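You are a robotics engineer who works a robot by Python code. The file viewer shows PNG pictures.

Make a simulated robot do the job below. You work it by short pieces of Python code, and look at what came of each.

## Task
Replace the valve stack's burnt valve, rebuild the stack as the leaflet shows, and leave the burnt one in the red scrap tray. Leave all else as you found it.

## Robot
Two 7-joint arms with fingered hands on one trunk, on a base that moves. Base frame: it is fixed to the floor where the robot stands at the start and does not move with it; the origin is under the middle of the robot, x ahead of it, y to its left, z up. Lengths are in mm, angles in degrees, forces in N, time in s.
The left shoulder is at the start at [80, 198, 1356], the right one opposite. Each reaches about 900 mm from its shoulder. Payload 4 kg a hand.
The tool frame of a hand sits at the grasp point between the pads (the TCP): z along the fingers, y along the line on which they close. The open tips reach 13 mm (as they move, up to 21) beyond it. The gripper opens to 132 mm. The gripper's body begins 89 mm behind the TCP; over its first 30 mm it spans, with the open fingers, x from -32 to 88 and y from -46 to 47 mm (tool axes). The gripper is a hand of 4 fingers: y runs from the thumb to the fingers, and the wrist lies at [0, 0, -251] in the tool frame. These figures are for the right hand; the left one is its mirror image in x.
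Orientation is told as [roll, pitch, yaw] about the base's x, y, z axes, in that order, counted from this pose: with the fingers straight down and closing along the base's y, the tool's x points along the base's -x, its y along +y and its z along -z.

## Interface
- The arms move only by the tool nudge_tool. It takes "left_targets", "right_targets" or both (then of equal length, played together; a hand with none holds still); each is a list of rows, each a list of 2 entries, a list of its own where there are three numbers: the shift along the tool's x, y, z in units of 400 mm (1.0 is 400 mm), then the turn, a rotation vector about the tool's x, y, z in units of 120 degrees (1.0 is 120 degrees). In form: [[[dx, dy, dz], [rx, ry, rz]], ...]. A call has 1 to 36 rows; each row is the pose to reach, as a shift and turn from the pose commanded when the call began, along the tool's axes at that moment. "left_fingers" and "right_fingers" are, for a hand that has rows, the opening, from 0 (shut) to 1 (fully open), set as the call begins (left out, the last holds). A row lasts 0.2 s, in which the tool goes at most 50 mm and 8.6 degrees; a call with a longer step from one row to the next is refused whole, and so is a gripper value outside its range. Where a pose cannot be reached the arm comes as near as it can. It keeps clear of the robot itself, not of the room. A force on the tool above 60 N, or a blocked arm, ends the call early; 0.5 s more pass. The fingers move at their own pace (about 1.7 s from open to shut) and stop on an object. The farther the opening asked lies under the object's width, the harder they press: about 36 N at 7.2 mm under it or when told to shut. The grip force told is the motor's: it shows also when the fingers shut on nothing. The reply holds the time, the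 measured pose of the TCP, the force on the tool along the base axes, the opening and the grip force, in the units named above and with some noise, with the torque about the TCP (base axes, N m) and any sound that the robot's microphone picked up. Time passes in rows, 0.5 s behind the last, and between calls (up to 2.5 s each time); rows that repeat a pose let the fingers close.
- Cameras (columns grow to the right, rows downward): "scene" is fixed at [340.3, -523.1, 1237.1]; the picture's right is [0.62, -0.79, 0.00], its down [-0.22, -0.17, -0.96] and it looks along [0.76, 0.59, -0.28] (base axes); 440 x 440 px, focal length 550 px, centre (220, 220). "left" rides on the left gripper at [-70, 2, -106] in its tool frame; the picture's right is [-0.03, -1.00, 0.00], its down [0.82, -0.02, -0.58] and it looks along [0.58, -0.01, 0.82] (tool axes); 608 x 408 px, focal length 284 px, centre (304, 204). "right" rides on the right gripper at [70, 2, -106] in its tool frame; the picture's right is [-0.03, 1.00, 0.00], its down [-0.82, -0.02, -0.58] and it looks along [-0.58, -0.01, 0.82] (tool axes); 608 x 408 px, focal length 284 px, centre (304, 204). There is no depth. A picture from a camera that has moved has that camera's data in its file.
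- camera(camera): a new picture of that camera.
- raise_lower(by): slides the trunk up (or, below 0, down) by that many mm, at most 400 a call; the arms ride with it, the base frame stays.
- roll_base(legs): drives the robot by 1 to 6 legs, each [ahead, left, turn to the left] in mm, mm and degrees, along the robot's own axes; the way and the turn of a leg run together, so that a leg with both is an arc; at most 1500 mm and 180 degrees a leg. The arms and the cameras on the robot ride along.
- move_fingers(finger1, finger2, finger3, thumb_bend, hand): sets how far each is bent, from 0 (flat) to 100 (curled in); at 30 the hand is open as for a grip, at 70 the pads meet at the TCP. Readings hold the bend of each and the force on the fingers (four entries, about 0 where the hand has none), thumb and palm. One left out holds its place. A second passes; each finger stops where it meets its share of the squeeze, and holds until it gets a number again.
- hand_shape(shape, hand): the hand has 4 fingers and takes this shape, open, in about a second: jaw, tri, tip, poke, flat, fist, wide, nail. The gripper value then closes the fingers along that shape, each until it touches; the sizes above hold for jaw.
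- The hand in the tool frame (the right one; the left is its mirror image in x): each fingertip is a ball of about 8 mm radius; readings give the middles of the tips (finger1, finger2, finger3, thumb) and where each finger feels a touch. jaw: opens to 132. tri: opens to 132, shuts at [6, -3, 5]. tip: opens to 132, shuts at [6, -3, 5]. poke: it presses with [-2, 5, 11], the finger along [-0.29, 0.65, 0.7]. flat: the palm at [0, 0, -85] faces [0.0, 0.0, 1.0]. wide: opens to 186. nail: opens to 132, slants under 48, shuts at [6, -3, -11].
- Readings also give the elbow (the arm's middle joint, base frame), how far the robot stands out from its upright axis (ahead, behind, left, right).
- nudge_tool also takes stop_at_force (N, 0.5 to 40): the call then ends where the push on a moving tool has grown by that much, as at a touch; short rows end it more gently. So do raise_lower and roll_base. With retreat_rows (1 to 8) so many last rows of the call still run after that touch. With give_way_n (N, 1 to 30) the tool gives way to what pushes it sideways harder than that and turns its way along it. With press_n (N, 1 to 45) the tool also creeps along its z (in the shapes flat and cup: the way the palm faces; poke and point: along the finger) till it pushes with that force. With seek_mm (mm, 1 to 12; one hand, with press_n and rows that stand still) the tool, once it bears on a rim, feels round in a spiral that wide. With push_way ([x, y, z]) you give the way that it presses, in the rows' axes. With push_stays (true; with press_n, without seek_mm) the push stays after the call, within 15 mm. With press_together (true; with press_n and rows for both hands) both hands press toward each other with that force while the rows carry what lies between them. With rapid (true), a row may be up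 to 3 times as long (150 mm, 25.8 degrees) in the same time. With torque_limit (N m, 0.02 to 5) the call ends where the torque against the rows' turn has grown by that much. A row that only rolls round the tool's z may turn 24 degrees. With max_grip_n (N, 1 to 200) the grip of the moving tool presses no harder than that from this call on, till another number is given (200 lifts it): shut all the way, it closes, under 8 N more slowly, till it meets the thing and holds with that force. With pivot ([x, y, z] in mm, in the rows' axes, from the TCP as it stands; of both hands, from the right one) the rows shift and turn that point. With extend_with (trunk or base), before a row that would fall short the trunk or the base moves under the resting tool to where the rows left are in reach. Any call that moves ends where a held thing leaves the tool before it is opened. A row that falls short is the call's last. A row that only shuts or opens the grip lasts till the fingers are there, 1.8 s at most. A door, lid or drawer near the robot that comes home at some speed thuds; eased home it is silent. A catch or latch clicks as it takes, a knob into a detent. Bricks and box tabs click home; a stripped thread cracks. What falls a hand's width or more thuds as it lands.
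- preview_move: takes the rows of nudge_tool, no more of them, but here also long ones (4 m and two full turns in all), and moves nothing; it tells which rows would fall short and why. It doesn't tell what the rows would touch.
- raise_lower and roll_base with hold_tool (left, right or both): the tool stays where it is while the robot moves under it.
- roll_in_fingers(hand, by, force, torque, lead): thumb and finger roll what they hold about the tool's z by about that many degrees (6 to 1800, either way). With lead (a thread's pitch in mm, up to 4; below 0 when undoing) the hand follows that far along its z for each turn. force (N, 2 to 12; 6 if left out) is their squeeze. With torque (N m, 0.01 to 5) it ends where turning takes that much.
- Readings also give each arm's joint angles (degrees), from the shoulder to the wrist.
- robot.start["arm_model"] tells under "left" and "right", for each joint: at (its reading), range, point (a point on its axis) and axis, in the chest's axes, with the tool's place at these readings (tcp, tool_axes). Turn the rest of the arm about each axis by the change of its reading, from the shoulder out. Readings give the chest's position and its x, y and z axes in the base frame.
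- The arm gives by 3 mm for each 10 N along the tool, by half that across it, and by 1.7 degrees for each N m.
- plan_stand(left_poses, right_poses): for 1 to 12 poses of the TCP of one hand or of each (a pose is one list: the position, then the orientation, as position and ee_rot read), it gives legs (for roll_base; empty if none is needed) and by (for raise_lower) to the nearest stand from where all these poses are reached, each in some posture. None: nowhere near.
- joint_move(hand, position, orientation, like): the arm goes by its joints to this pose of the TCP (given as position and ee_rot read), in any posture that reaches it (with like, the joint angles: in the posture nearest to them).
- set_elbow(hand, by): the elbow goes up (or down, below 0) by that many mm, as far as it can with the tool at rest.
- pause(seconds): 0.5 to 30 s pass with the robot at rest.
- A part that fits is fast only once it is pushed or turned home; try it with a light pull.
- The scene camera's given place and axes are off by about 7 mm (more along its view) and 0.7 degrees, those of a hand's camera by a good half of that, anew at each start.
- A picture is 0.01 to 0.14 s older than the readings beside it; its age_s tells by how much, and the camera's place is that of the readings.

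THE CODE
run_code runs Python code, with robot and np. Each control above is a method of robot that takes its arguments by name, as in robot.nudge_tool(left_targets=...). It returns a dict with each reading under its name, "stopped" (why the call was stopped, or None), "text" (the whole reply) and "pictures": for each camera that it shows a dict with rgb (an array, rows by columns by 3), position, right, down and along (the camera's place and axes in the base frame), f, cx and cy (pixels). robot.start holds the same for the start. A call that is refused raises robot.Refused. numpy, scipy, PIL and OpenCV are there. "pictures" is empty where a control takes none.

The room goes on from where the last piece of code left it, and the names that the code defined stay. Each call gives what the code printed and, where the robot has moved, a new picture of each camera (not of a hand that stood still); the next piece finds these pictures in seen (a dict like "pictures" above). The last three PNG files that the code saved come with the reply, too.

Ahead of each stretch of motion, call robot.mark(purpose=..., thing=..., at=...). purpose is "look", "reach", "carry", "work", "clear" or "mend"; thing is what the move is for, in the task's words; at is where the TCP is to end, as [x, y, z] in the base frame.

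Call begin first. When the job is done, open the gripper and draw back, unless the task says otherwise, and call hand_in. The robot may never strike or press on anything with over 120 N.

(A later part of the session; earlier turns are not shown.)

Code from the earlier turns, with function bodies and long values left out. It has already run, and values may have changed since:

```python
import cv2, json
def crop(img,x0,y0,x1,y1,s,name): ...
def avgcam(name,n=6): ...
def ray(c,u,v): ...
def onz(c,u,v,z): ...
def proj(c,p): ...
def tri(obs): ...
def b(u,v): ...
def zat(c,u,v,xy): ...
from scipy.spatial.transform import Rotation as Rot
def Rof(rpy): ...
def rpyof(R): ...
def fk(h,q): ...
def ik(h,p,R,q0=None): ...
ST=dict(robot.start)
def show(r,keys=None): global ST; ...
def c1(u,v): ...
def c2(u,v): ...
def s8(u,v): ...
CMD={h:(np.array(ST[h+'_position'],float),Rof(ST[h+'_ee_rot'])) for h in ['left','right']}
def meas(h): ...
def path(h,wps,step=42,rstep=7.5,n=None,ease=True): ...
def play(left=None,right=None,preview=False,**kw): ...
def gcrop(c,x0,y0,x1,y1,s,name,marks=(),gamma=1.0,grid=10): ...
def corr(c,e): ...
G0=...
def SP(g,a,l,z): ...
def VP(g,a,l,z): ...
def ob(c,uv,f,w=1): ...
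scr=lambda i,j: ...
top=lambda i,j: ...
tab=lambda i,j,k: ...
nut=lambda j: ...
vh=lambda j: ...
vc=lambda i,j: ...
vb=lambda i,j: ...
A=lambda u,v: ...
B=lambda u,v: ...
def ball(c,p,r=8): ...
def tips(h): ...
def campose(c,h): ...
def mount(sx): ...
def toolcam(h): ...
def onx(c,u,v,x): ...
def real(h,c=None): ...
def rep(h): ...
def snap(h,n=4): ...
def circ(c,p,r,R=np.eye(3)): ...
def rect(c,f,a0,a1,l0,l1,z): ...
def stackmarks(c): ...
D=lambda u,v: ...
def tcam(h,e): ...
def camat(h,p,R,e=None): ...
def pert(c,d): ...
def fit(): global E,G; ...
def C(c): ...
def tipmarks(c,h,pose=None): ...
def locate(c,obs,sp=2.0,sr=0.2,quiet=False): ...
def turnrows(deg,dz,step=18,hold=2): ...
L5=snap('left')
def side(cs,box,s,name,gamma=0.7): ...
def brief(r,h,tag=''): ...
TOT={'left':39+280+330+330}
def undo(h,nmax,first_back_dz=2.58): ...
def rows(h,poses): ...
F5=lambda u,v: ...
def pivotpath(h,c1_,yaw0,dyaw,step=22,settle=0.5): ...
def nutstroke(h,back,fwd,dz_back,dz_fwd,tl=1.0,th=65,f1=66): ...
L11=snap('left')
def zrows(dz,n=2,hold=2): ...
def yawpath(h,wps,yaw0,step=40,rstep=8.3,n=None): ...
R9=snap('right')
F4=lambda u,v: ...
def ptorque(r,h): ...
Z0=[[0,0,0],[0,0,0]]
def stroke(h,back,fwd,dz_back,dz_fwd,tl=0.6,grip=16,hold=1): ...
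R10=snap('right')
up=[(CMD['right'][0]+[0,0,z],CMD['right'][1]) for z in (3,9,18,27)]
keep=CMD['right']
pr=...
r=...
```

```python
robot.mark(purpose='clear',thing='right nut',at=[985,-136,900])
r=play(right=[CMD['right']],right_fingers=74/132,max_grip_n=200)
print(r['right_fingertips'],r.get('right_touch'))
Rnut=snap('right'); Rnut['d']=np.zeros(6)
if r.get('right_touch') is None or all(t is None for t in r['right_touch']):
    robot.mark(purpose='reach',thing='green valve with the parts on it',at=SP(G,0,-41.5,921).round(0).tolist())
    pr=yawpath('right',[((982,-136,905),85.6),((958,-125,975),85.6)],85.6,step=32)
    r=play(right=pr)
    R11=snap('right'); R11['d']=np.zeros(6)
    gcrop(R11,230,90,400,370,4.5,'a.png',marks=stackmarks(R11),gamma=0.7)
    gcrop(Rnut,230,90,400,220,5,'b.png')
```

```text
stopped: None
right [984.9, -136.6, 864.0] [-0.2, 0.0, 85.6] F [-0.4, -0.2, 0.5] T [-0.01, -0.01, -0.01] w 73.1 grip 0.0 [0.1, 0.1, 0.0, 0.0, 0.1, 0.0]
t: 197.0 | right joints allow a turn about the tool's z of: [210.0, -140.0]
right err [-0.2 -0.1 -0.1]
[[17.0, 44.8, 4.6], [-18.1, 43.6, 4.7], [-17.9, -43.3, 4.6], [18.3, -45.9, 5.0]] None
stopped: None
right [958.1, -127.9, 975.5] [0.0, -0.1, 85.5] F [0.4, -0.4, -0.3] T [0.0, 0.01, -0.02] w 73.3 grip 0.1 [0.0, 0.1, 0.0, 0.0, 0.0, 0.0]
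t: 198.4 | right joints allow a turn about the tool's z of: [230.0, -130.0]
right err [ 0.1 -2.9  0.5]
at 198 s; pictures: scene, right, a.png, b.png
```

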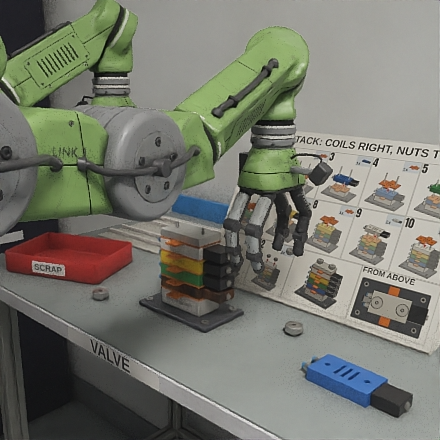

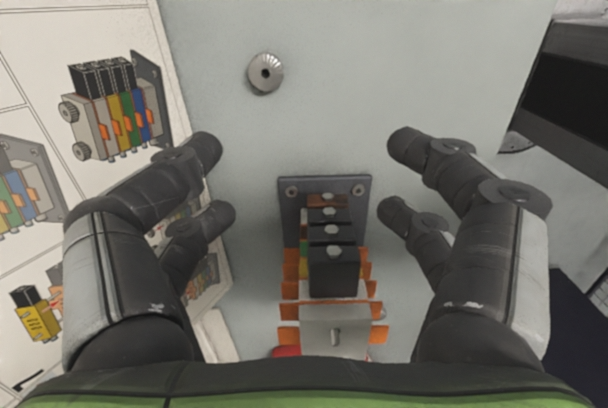

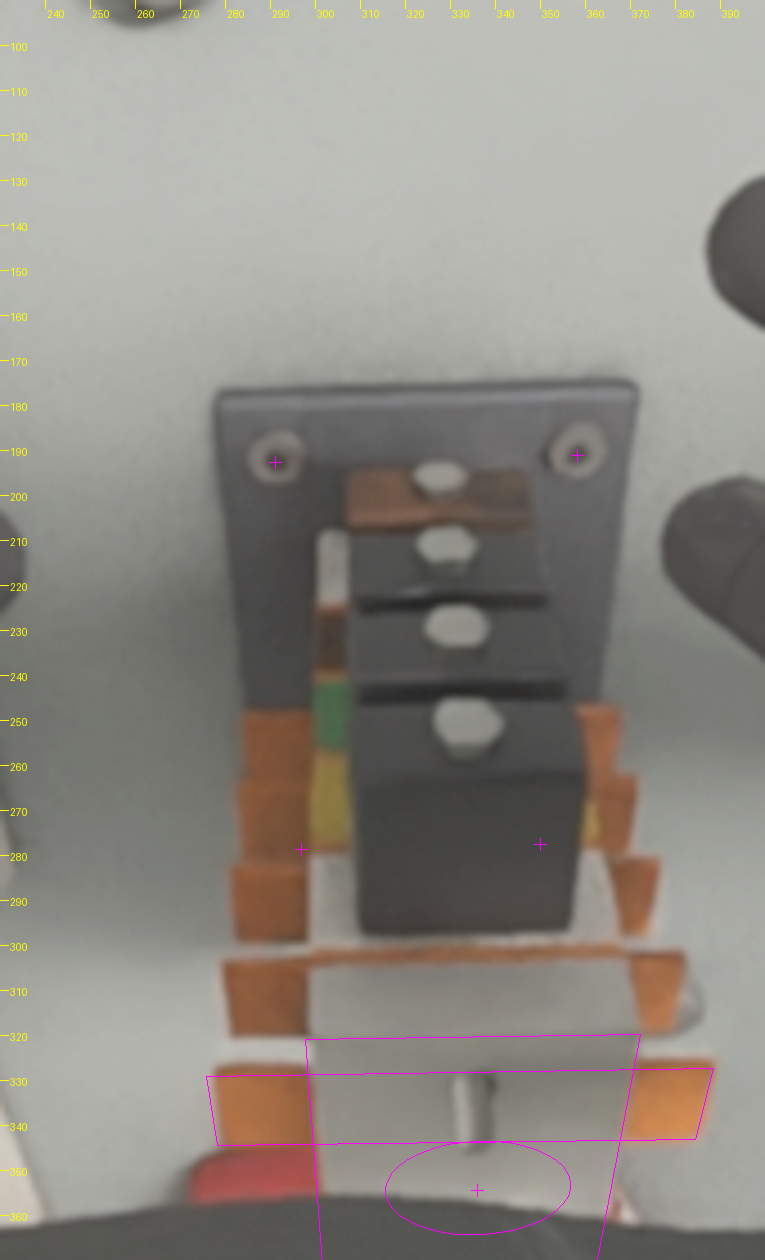

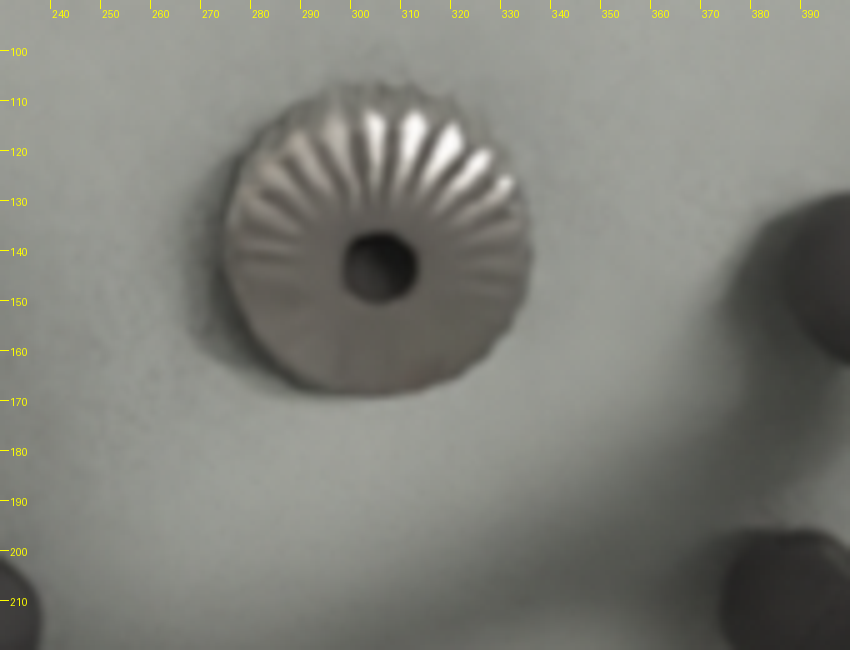

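```python
H=lambda u,v:(230+u/4.5,90+v/4.5)
G0.update(cw=15,cl=76,cz=965,zr=993)
coil=lambda i,j:(lambda g:SP(g,i*g['cw'],-g['cl'] if j else -g['L'],g['cz']))
for uv,f in [((277,458),scr(1,-1)),((578,451),scr(-1,-1)),((212,1076),tab(1,-1,4)),((219,1144),tab(1,1,4)),((714,1068),tab(-1,-1,4)),((697,1139),tab(-1,1,4)),((230,1037),tab(1,1,3)),((674,1031),tab(-1,1,3)),((237,942),tab(1,1,2)),((651,936),tab(-1,1,2)),
   ((353,775),coil(1,1)),((587,769),coil(-1,1)),((360,936),coil(1,0)),((571,932),coil(-1,0)),((473,1140),lambda g:SP(g,0,-g['rs'],g['zr']))]: ob(R11,H(*uv),f)
F4=lambda u,v:(180+u/4,v/4)
for uv,f in [((495,550),nut(-1)),((351,634),top(-1,-1)),((686,570),top(1,-1)),((110,254),tab(-1,1,4)),((171,425),tab(-1,-1,4)),((781,284),tab(1,-1,4)),((770,89),tab(1,1,4)),((464,765),coil(-1,1)),((654,728),coil(1,1))]: ob(R9,F4(*uv),f)
F4=lambda u,v:(130+u/4,v/4)
for uv,f in [((245,76),scr(1,1)),((889,166),scr(1,-1)),((387,92),tab(1,1,4)),((591,115),tab(1,-1,4)),((846,357),top(1,-1)),((86,265),top(1,1)),((155,654),top(-1,1)),((781,712),top(-1,-1)),((1085,416),coil(1,1)),((214,507),lambda g:SP(g,0,g['rs'],g['zr']))]: ob(R10,F4(*uv),f)
F4=lambda u,v:(210+u/4,10+v/4)
for uv,f in [((360,49),scr(1,1)),((124,295),scr(-1,1)),((635,916),nut(-1)),((793,534),tab(1,-1,4)),((697,402),tab(1,1,4)),((212,789),tab(-1,1,4)),((312,875),tab(-1,-1,4)),((540,984),top(-1,-1)),((686,1003),coil(-1,1)),((851,906),coil(1,1))]: ob(L11,F4(*uv),f)
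F4=lambda u,v:(225+u/4.5,v/4.5)
for uv,f in [((100,212),scr(1,1)),((855,71),scr(1,-1)),((440,141),tab(1,1,4)),((683,94),tab(1,-1,4)),((1076,278),top(1,-1)),((140,438),top(1,1)),((243,866),top(-1,1)),((328,715),nut(1)),((947,624),nut(-1))]: ob(L5,F4(*uv),f)
fit()
NUTR=onz(C(Rnut),230+380/5,90+267/5,865.2); print(NUTR, onz(C(R11),265,73,865.2))
```

```text
{'X': '950.1±0.4', 'Y': '12.1±0.4', 'psi': '-4.2±0.1', 'W': '23.7±0.1', 'L': '41.7±0.1', 'zt': '982.4±0.5', 'zn': '996.8±0.5', 'rs': '27.9±0.1', 'tw': '11.0±0.1', 'te': '41.8±0.1', 'g0': '885.5±0.8', 'gp': '21.1±0.1', 'sa': '32.0±0.2', 'sl': '62.0±0.2', 'zs': '860.9±0.8', 'VX': '902.8±1.1', 'VY': '-278.3±0.8', 'Vpsi': '-7.3±0.3', 'Vz': '867.9±1.1', 'Zt': '851.2±1.2', 'cw': '16.2±0.1', 'cl': '77.2±0.3', 'cz': '964.9±0.6', 'zr': '990.1±0.6'}
{'left': array([ 2.16, -1.21,  2.13,  0.23,  0.07,  0.07]), 'right': array([ 0.83,  1.97, -6.26, -0.13, -0.29,  0.15]), 'scene': array([-9.28,  6.53,  3.46,  0.44,  0.57, -0.28])}
left [ 953.   63. 1075.] [-0.51  1.08  0.53  0.06  0.02 -0.09]
right [ 938. -148. 1058.] [ 1.3  -0.02  0.03 -0.05 -0.08  0.04]
right [ 841. -160. 1025.] [ 0.16  0.13 -0.09  0.06  0.    0.02]
left [865. 170. 995.] [-0.11 -0.08  0.03 -0.    0.   -0.  ]
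left [ 953.   40. 1014.] [-0.52 -1.16 -0.48 -0.03 -0.07  0.1 ]
right [ 956. -127.  975.] [ 0.48  0.53  0.09 -0.07 -0.08 -0.01]
right [ 943.  -32. 1017.] [-0.43 -0.37 -0.05 -0.01 -0.01  0.17]
right [ 930.  -16. 1004.] [ 0.05 -0.27  0.88 -0.09  0.16 -0.5 ]
left [ 943.   28. 1002.] [-0.04  0.5  -1.04 -0.04  0.05 -0.25]
left [ 936.   44. 1001.] [-0.51  0.01 -0.31 -0.04  0.05  0.11]
rms 0.3894497925127007 [(26, array([-0.3,  1.1])), (46, array([-1.1,  0.4])), (114, array([0.2, 1.4])), (116, array([-0.9, -1.7])), (117, array([-0.7, -1. ])), (142, array([ 1.1, -0.3]))]
[ 982.04516736 -158.11821276  865.2       ] [ 982.09052291 -159.01485312  865.2       ]
at 198 s; pictures: none, as the robot has not moved
```

```python
YAW=90+G['psi']; RS=Rof([0,0,YAW])
p,R=pert(R11,R11['d']); CMD['right']=(p,Rof([0,0,85.55]))
tgt=SP(G,0,-41.5,920.5)
r=play(right=yawpath('right',[(SP(G,0,-62,935),YAW),(tgt,YAW)],85.55,step=22),stop_at_force=None) if False else play(right=yawpath('right',[(SP(G,0,-62,935),YAW),(tgt,YAW)],85.55,step=22))
R12=snap('right'); R12['d']=np.zeros(6); L13=snap('left'); L13['d']=np.zeros(6); S5=snap('scene')
def coilmarks(c):
    c=C(c); return [rect(c,SP,-G['cw'],G['cw'],-G['cl'],-42,G['cz'])]
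gcrop(R12,150,60,460,370,3.5,'a.png',marks=stackmarks(R12)+coilmarks(R12),gamma=0.7)
gcrop(S5,140,200,280,330,8,'b.png',marks=tipmarks(S5,'right'),gamma=0.7)
```

```text
stopped: None
right [949.3, -28.1, 920.9] [0.2, -0.1, 85.6] F [-1.0, -0.2, 0.8] T [-0.02, 0.03, 0.01] w 73.3 grip 0.0 [0.0, 0.0, 0.0, 0.1, 0.0, 0.0]
t: 200.1 | right joints allow a turn about the tool's z of: [220.0, -150.0]
right err [2.3 1.1 0.4]
at 200 s; pictures: scene, right, a.png, b.png
```

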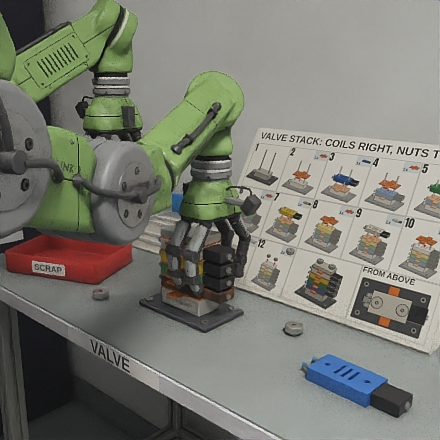

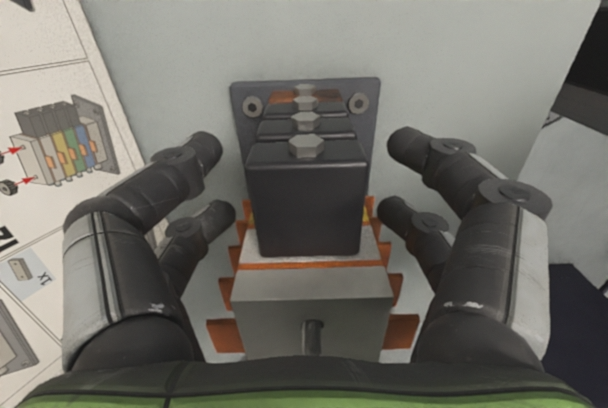

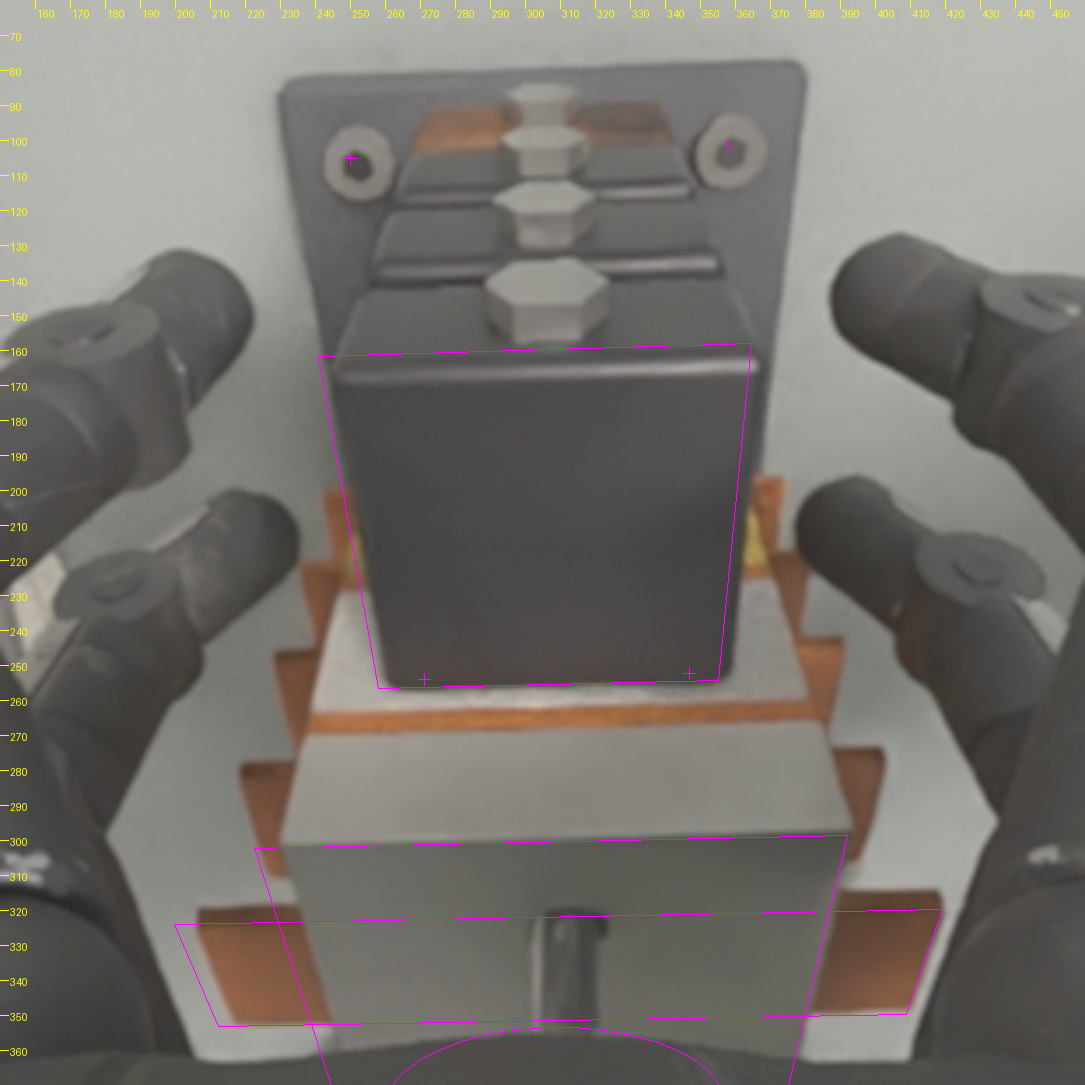

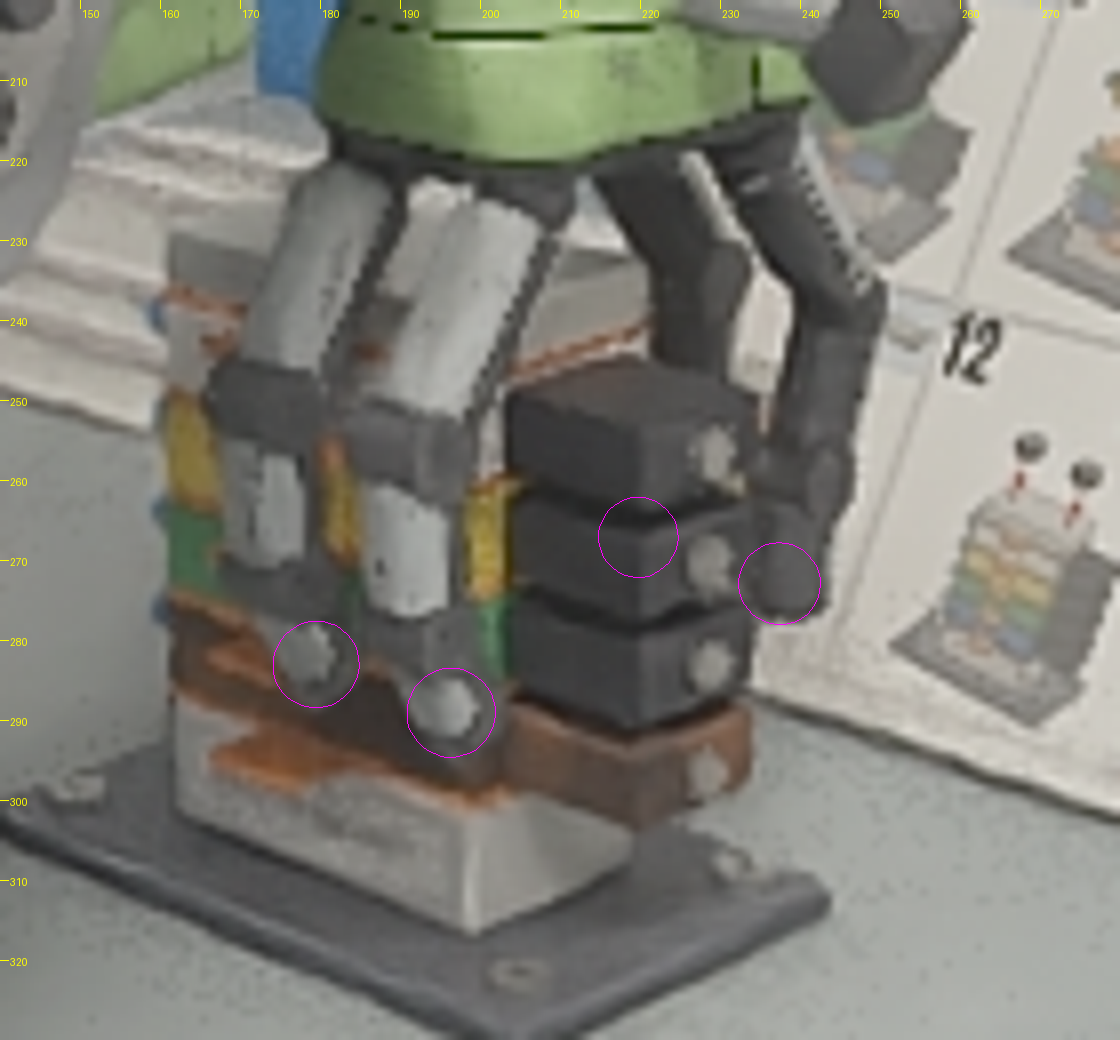

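```python
H=lambda u,v:(150+u/3.5,60+v/3.5)
p,R=locate(R12,[(H(*uv),f(G)) for uv,f in [((358,165),scr(1,-1)),((731,152),scr(-1,-1)),((279,848),top(1,-1)),((855,829),top(-1,-1)),((197,922),tab(1,-1,4)),((943,906),tab(-1,-1,4)),((235,1024),tab(1,1,4)),((906,1011),tab(-1,1,4))]])
def instack(p): 
    d=np.array(p)-[G['X'],G['Y'],0]; c,s=np.cos(np.radians(G['psi'])),np.sin(np.radians(G['psi'])); return np.array([c*d[0]+s*d[1],-s*d[0]+c*d[1],d[2]])
print(instack(p),YAW)
tcr=toolcam('right')
for t in ST['right_fingertips']: print(instack(p+R@np.array(t)).round(1))
```

```text
locate right [949.2 -28.1 920.8] [4.100e-01 5.000e-02 8.564e+01] d [ 0.91 -1.54  1.32 -0.1   0.25  0.05] res [-0.   0.1  0.3  0.1  0.5 -0.3 -1.   1.2 -1.   0.1  0.5 -0.3 -0.1 -0.2
  0.7 -0.6]
[  2.0903512  -40.24157892 920.79881748] 85.76152370321797
[-42.8 -57.1 916.5]
[-42.7 -22.  916. ]
[ 47.2 -22.1 915.9]
[ 47.9 -58.6 915.5]
at 200 s; pictures: none, as the robot has not moved
```

```python
CMD['right']=(p,Rof([0.15,0,85.64]))
tgt=SP(G,0,-41.5,920.3)
r=play(right=[(tgt,RS)]*1)
r=play(right=[(tgt,RS)]*3,right_fingers=0,max_grip_n=34)
print(r['right_fingertips'],r.get('right_touch'),r.get('right_mean force'))
R13=snap('right'); R13['d']=np.zeros(6)
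gcrop(R13,150,60,460,370,3.5,'a.png',marks=stackmarks(R13)+coilmarks(R13),gamma=0.7)
```

```text
stopped: None
right [946.7, -29.5, 920.1] [0.1, -0.2, 86.0] F [0.5, 0.1, 1.0] T [0.02, -0.02, 0.0] w 73.3 grip 0.1 [0.0, 0.0, 0.1, 0.0, 0.1, 0.0]
t: 200.6 | right joints allow a turn about the tool's z of: [220.0, -150.0]
right err [-0.3 -0.3 -0.2]
stopped: None
right [946.1, -28.8, 919.6] [0.2, -0.2, 86.0] F [0.9, 0.3, -0.1] T [0.0, 0.03, -0.03] w 34.3 grip 34.0 [30.6, 29.7, 28.8, 0.0, 32.2, 0.1]
t: 203.6 | right joints allow a turn about the tool's z of: [220.0, -150.0]
right err [-0.9  0.4 -0.7]
[[18.7, 21.4, 5.1], [-17.9, 27.5, 4.3], [-17.6, -28.9, 4.8], [19.6, -22.3, 4.7]] [[17.9, 16.9, 4.5], [-18.4, 22.4, 3.4], [-18.0, -24.8, 4.7], [19.5, -16.7, 4.9]] [0.49, 0.09, -0.06]
at 204 s; pictures: scene, right, a.png
```

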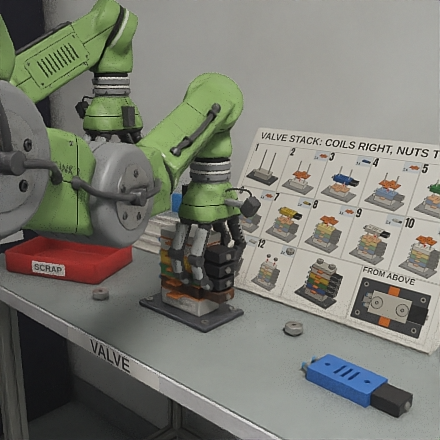

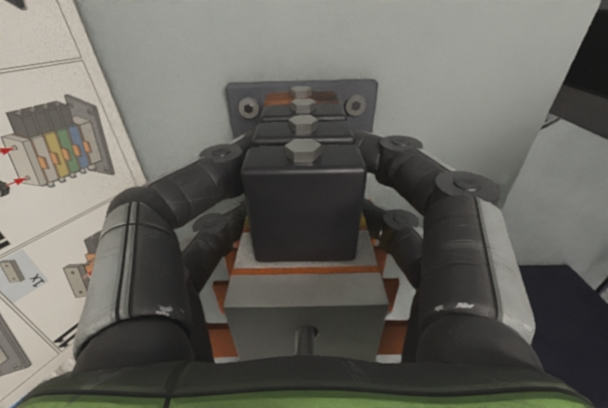

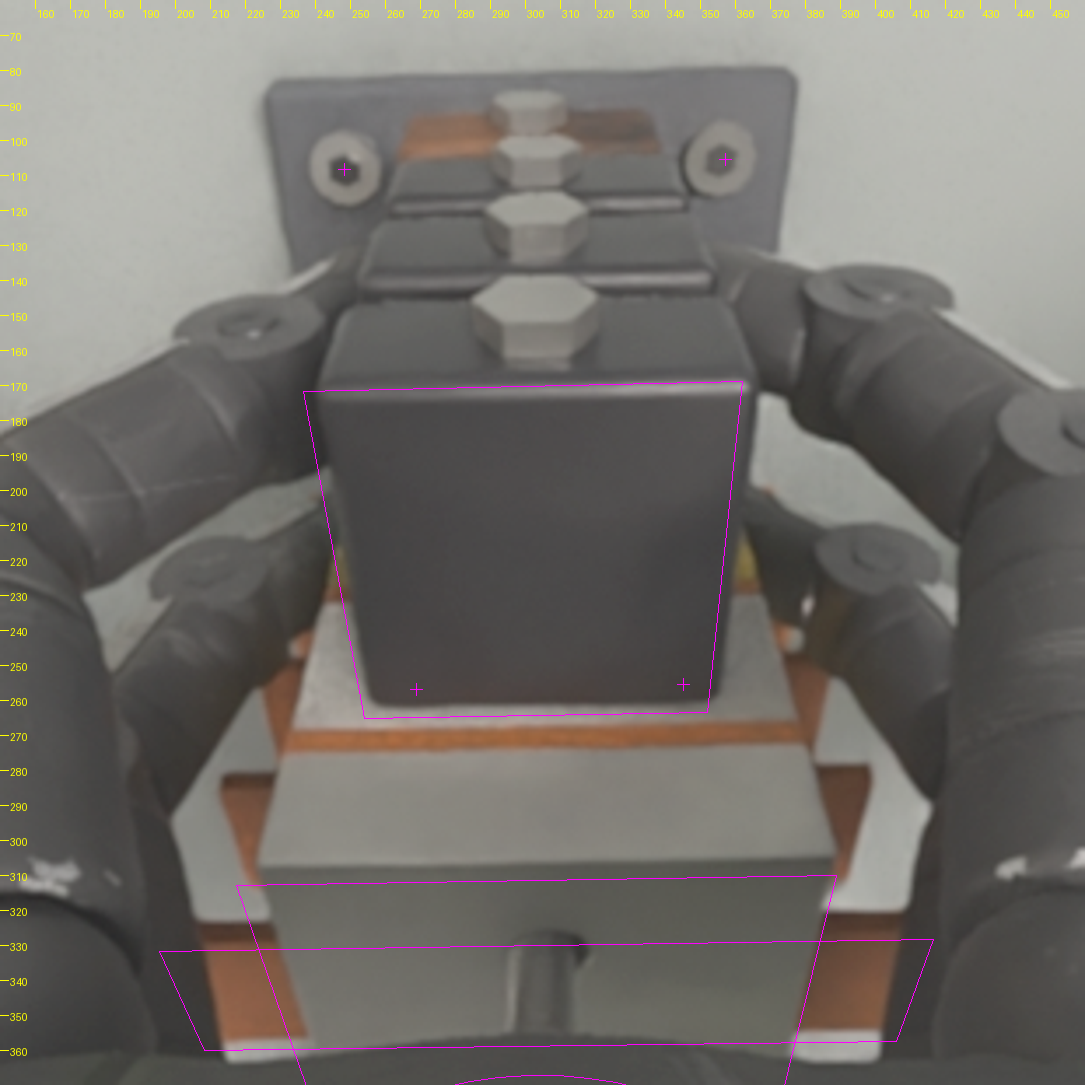

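```python
robot.mark(purpose='carry',thing='green valve with the parts on it',at=[857,-171,866])
GRIP0=CMD['right']
p0=CMD['right'][0]
zs=[2,6,12,20,30,40,50,60,70,77,80,80,80]
r=play(right=[(p0+[0,0,z],RS) for z in zs],stop_at_force=16)
print(r['right_fingertips'],r.get('right_touch'),r.get('right_mean force'),r['right_joint angles'])
REFr=r; R14=snap('right',6); R14['d']=np.zeros(6); L14=snap('left'); L14['d']=np.zeros(6); S6=snap('scene')
gcrop(R14,150,40,460,370,3.5,'a.png',marks=stackmarks(R14),gamma=0.7)
gcrop(S6,140,150,280,330,6,'b.png',gamma=0.7)
gcrop(L14,240,160,400,408,4.5,'c.png',gamma=0.7)
```

```text
stopped: None
right [947.1, -29.0, 1000.2] [-0.1, -0.2, 85.9] F [0.9, -1.5, -6.3] T [-0.18, 0.0, -0.04] w 34.4 grip 33.6 [30.8, 30.5, 28.8, 0.0, 34.1, 0.1]
t: 207.7 | right joints allow a turn about the tool's z of: [220.0, -140.0]
right err [ 0.1  0.2 -0.1]
[[18.7, 21.4, 5.1], [-17.9, 27.5, 4.3], [-17.6, -28.9, 4.8], [18.0, -23.1, 4.6]] [[17.9, 16.8, 5.5], [-17.7, 24.9, 3.7], [-17.4, -24.1, 5.5], [18.3, -16.9, 4.1]] [1.12, 0.07, -5.45] [-21.2, 2.0, 72.3, 40.0, 117.4, 151.0, -41.5]
at 208 s; pictures: scene, right, a.png, b.png, c.png
```

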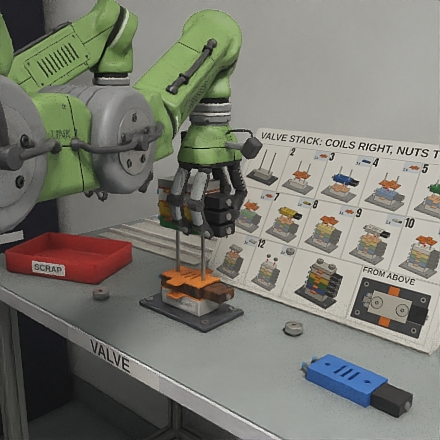

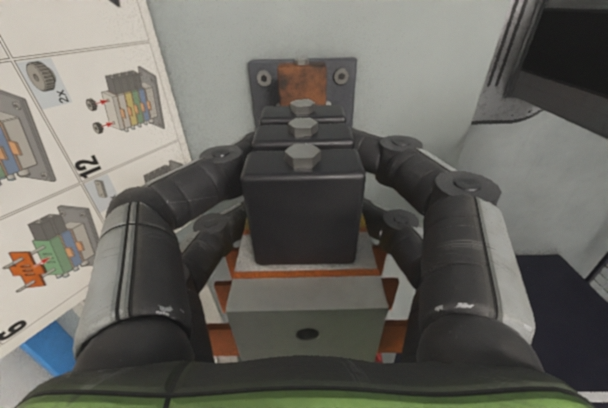

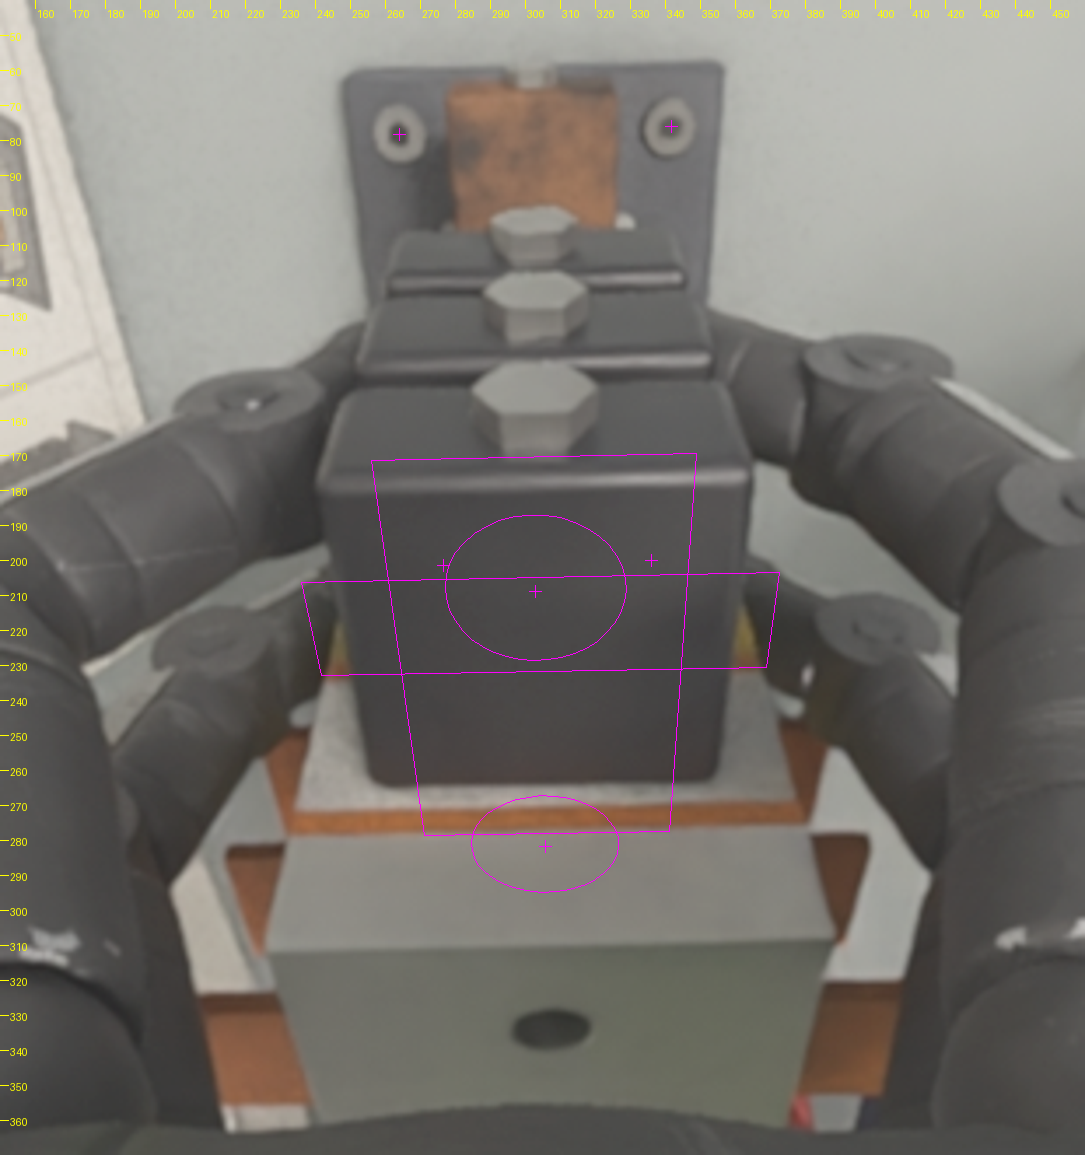

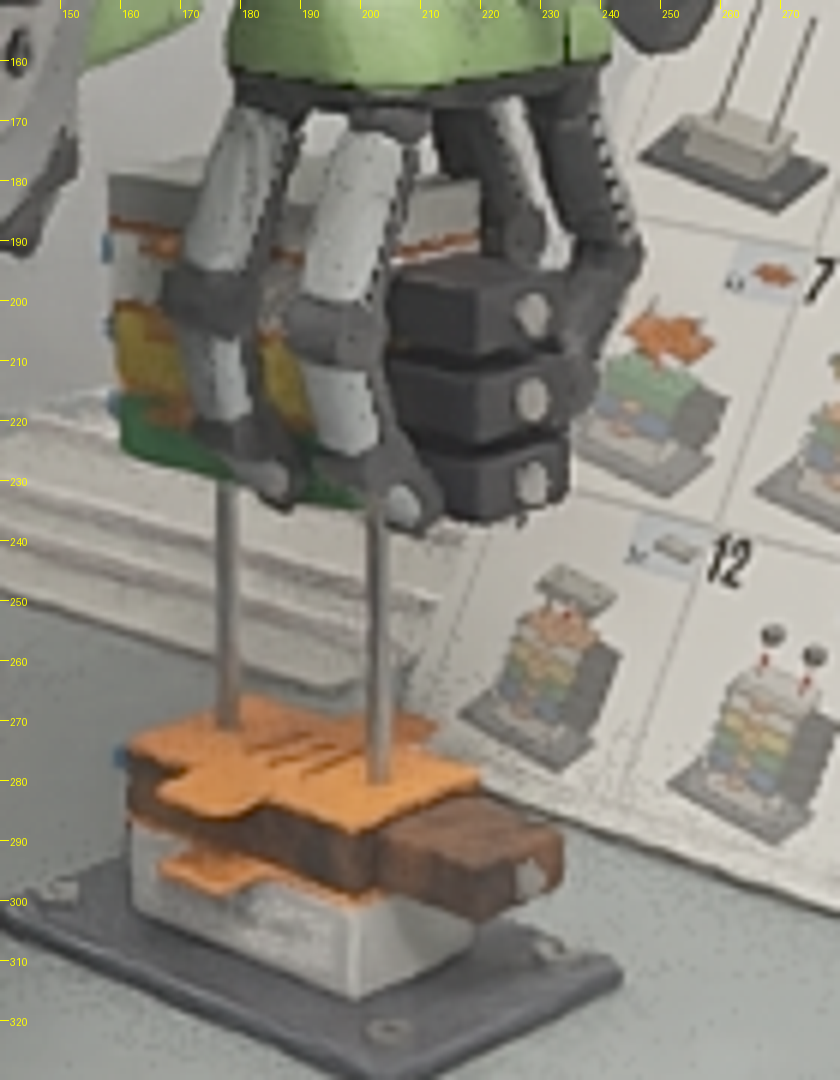

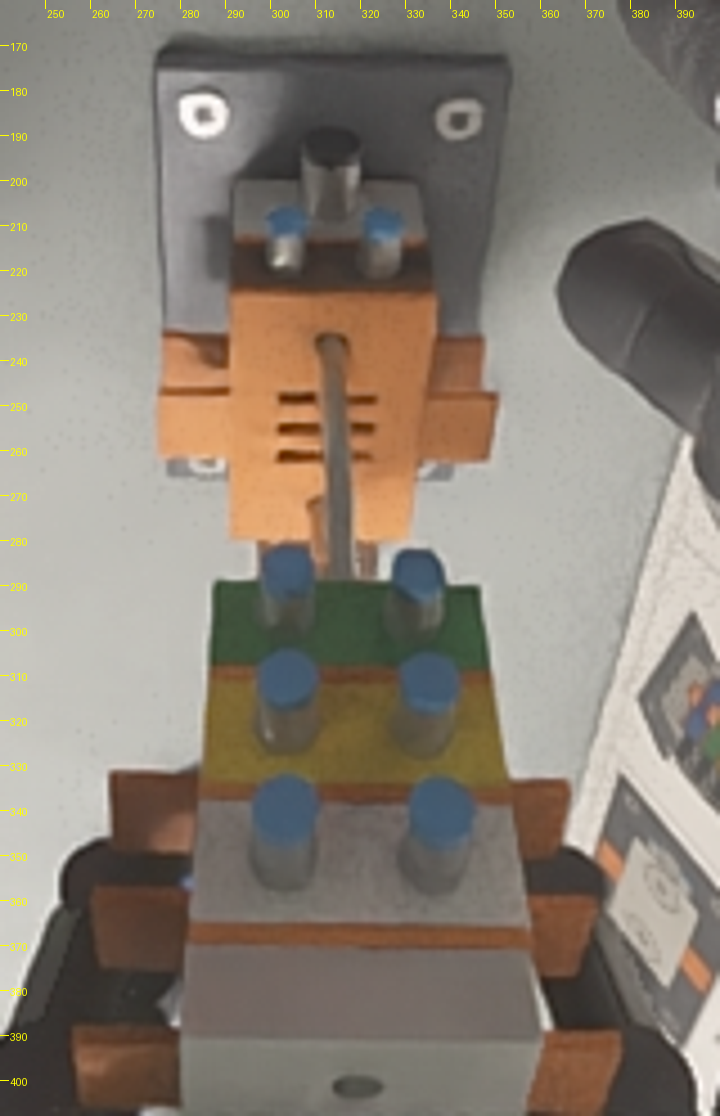

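```python
def smooth(h,wps,Rend=None,vmax=25,acc=6,rad=30,rstep=8.0):
    """corner-rounded path with a trapezoid speed profile (mm per row)"""
    p0,R0_=CMD[h]; K=[p0]+[np.array(w,float) for w in wps]; pts=[K[0]]
    for i in range(1,len(K)-1):
        a,bb,c=K[i-1],K[i],K[i+1]; la,lc=np.linalg.norm(a-bb),np.linalg.norm(c-bb)
        rr=min(rad,la*(0.5 if i>1 else 0.9),lc*(0.5 if i<len(K)-2 else 0.9)); s=bb+(a-bb)/la*rr; e=bb+(c-bb)/lc*rr
        pts+=[(1-t)**2*s+2*t*(1-t)*bb+t*t*e for t in np.linspace(0,1,9)]
    pts=np.array(pts+[K[-1]]); S=np.r_[0,np.cumsum(np.linalg.norm(np.diff(pts,axis=0),axis=1))]
    Rend=R0_ if Rend is None else Rend; rv=Rot.from_matrix(Rend@R0_.T).as_rotvec(); ang=np.degrees(np.linalg.norm(rv))
    n=1
    while True:
        v=np.minimum(vmax,acc*np.minimum(np.arange(1,n+1),np.arange(n,0,-1)))
        if v.sum()>=S[-1] and ang*v.max()/v.sum()<=rstep: break
        n+=1
    s=np.cumsum(v)/v.sum()
    return [(np.array([np.interp(x*S[-1],S,pts[:,k]) for k in range(3)]),Rot.from_rotvec(rv*x).as_matrix()@R0_) for x in s]
p0=CMD['right'][0]
RT=Rot.from_euler('x',1.0,degrees=True).as_matrix()@RS
pr=[(p0+[0,0,z],RS) for z in (3,8,14)]
keep=CMD['right']; CMD['right']=pr[-1]
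pr+=smooth('right',[p0+[0,0,30],(872,-150,1028),(857,-171,960),(857,-171,876)],RT,vmax=26,acc=6,rad=25)
CMD['right']=keep; print(len(pr))
r=play(right=pr); print(r['right_fingertips'],r.get('right_touch'))
R15=snap('right',4); R15['d']=np.zeros(6)
side([R14,R15],(215,90,395,370),3.5,'a.png')
```

```text
19
stopped: None
right [878.8, -138.0, 1021.9] [-0.1, -0.4, 85.9] F [-0.7, 0.7, -5.8] T [-0.19, -0.01, -0.02] w 34.3 grip 34.4 [31.6, 30.1, 29.5, 0.0, 32.4, 0.0]
t: 210.9 | right hand out of reach, approached as far as the arm can: row 11 (row 11: joint 3, 6 at its end (1 is at the shoulder); short by 12.0 mm and 0.0 degrees) | right joints allow a turn about the tool's z of: [230.0, -100.0]
right err [ 21.8  33.  145.9]
[[18.7, 21.4, 5.1], [-17.9, 27.5, 4.3], [-17.6, -28.9, 4.8], [19.7, -20.6, 4.3]] [[17.8, 16.8, 4.9], [-18.2, 23.1, 4.2], [-18.4, -24.9, 5.1], [19.0, -17.7, 4.2]]
at 211 s; pictures: scene, right, a.png
```

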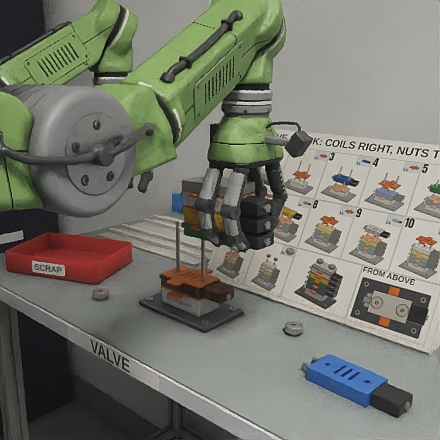

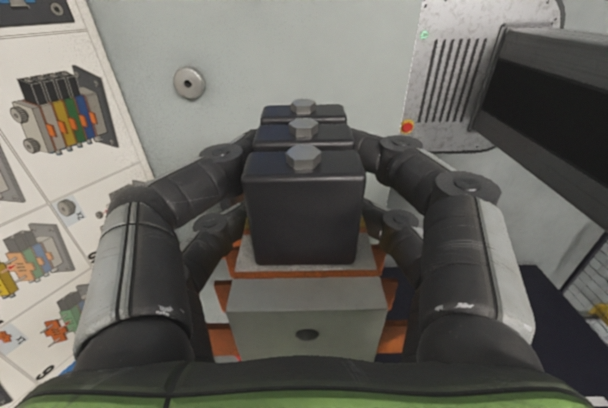

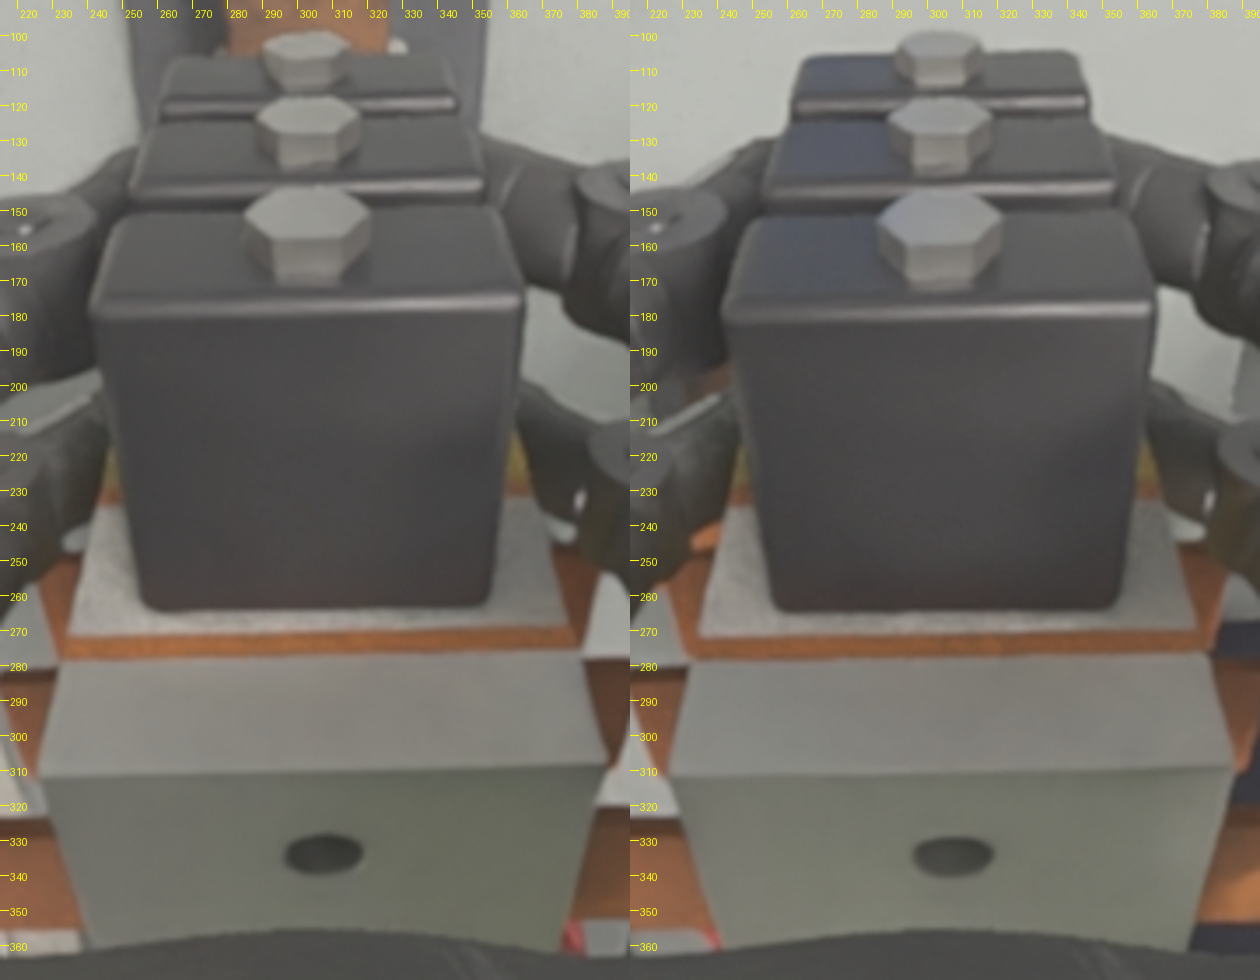

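```python
def cmdpos(h):
    import re
    t=robot.preview_move(**{h+'_targets':[Z0]})['text']
    m=[l for l in t.split('\n') if 'fingertips at the last pose' in l][0]
    T=np.array(json.loads(m[m.index('[['):])); R=Rof(ST[h+'_ee_rot'])
    return (T-np.array(ST[h+'_fingertips'])@R.T).mean(0),t
print(cmdpos('right')); print(pr[10][0],rpyof(pr[10][1]),real('right')[0])
```

```text
(array([ 880.64185861, -138.29777514, 1021.12967987]), 'every row is in reach\nright fingertips at the last pose, as now bent (base frame): [[858.0, -155.0, 1016.0], [854.0, -119.0, 1017.0], [911.0, -123.0, 1016.0], [900.0, -159.0, 1017.0]]')
[ 873.26251655 -147.64392783 1021.1119758 ] [ 3.69548906e-02 -4.98632500e-01  8.57613629e+01] [ 878.03057118 -138.14568801 1021.67878123]
at 211 s; pictures: scene
```

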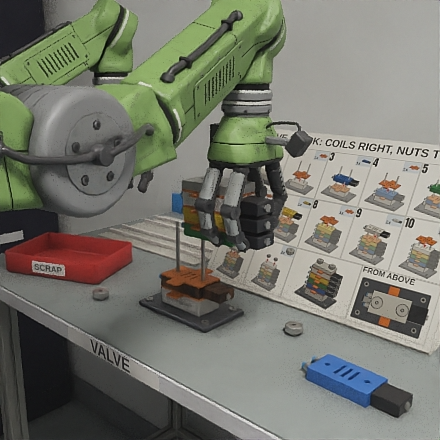

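```python
CMD['right']=(np.array([880.0,-138.2,1021.3]),pr[10][1])
pr=smooth('right',[(874,-155,975),(858,-171,915),(858,-171,874)],RT,vmax=24,acc=6,rad=25)
def ok(left=None,right=None):
    a={}; n=max(len(x) for x in (left,right) if x)
    for h,x in (('left',left),('right',right)):
        if x: a[h+'_targets']=rows(h,x+[x[-1]]*(n-len(x)))
    t=robot.preview_move(**a)['text']
    good=t.startswith('every row is in reach')
    if not good: print(t)
    return good
if ok(right=pr):
    r=play(right=pr)
    r=play(right=path('right',[((858,-171,858),None)],step=2,ease=False),stop_at_force=4.5)
    print(r['right_fingertips'],r.get('right_touch'))
    R16=snap('right',4); side([R15,R16],(215,90,395,370),3.5,'a.png')
```

```text
stopped: None
right [858.0, -171.6, 873.4] [-0.2, -1.1, 85.9] F [0.2, -0.3, -5.5] T [-0.19, 0.01, 0.01] w 34.4 grip 33.5 [32.3, 30.5, 29.3, 0.0, 33.4, 0.1]
t: 213.3 | right joints allow a turn about the tool's z of: [240.0, -130.0]
right err [ 0.  -0.6 -0.6]
stopped: stopped in row 8 (right hand): the force on the tool changed by as much as was asked; the commanded pose now lies on the row's line, as far along as the tool got
right [859.0, -171.8, 863.7] [-0.2, -1.1, 85.9] F [1.1, 0.6, -3.8] T [-0.24, 0.0, -0.01] w 34.4 grip 33.6 [34.3, 30.7, 30.0, 0.1, 35.0, 0.0]
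t: 215.3 | right joints allow a turn about the tool's z of: [230.0, -140.0] | stopped in row 8 (right hand): the force on the tool changed by as much as was asked; the commanded pose now lies on the row's line, as far along as the tool got
[[18.3, 21.4, 4.1], [-17.9, 27.5, 4.3], [-17.6, -28.9, 4.8], [17.9, -23.1, 4.6]] [[19.0, 17.2, 4.5], [-17.7, 22.4, 3.8], [-18.1, -24.3, 4.9], [18.0, -18.2, 5.3]]
at 215 s; pictures: scene, right, a.png
```

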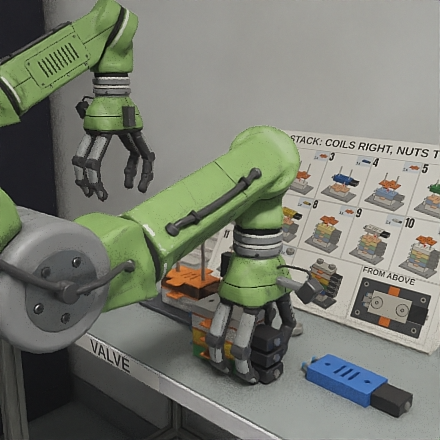

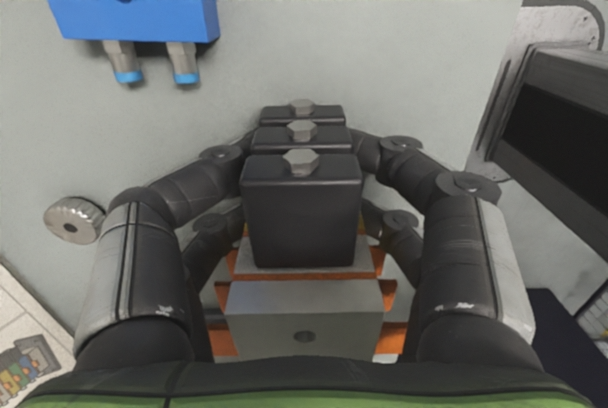

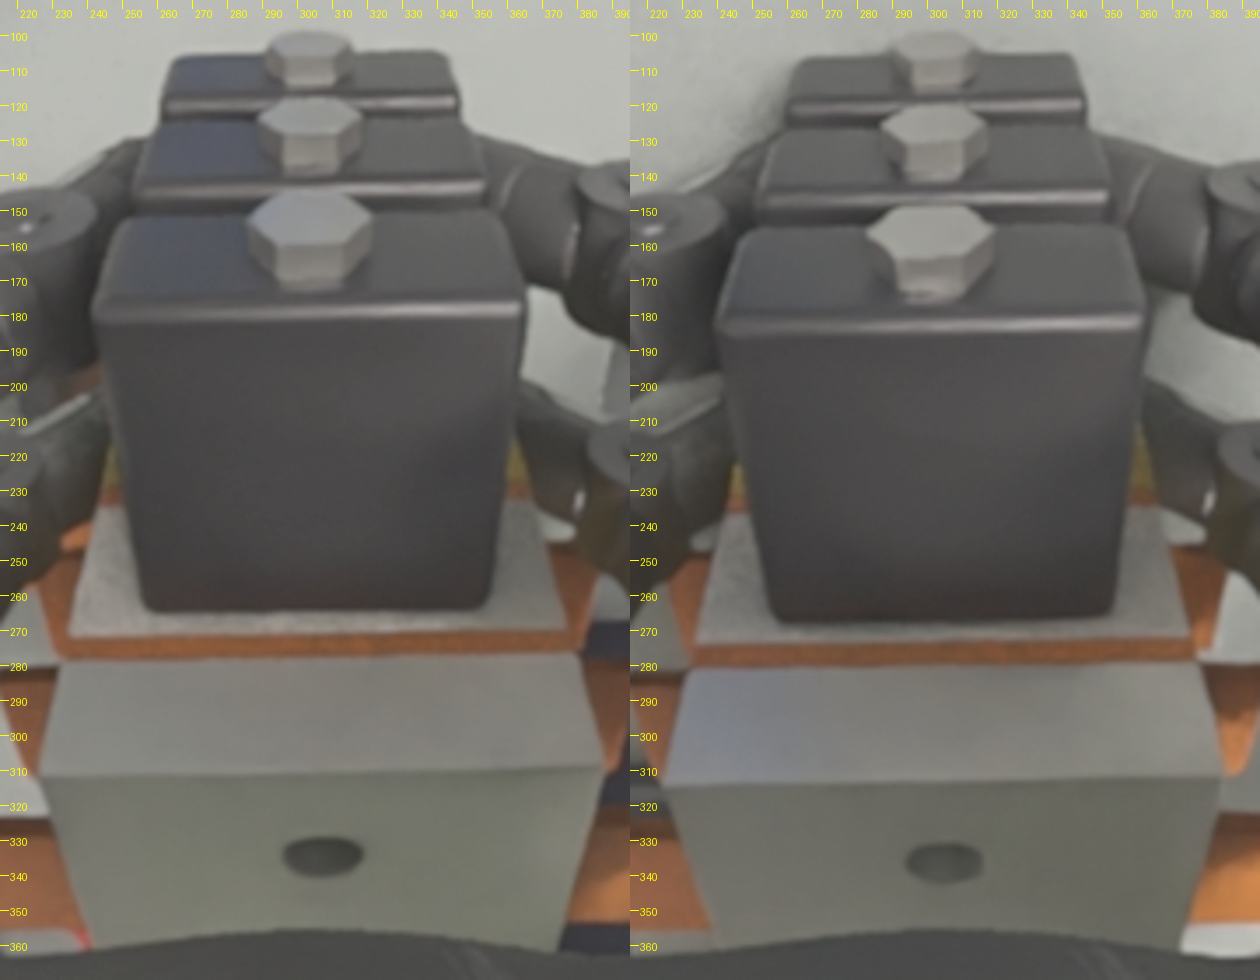

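```python
p0=CMD['right'][0]; CMD['right']=(p0,RT)
r=play(right=[(p0+[0,0,-0.3],Rot.from_euler('x',0.5,degrees=True).as_matrix()@RS)]+[(p0+[0,0,-0.6],RS)]*4)
print(r['right_fingertips'],r.get('right_touch'),r.get('right_mean force'))
R17=snap('right',4); side([R13,R17],(215,90,395,370),3.5,'a.png')
```

```text
stopped: None
right [859.4, -171.4, 863.6] [-0.4, -0.1, 85.9] F [0.3, -0.2, -4.4] T [-0.13, 0.0, -0.01] w 34.4 grip 33.5 [32.9, 31.0, 31.0, 0.1, 33.8, 0.0]
t: 216.3 | right joints allow a turn about the tool's z of: [230.0, -140.0]
right err [0.4 0.4 0.5]
[[18.3, 21.4, 4.1], [-17.9, 27.5, 4.3], [-17.6, -28.9, 4.8], [17.9, -23.1, 4.6]] [[18.6, 15.7, 3.7], [-17.8, 23.3, 3.9], [-18.5, -25.0, 4.8], [18.3, -17.1, 4.5]] [0.24, -0.07, -4.81]
at 216 s; pictures: scene, a.png
```

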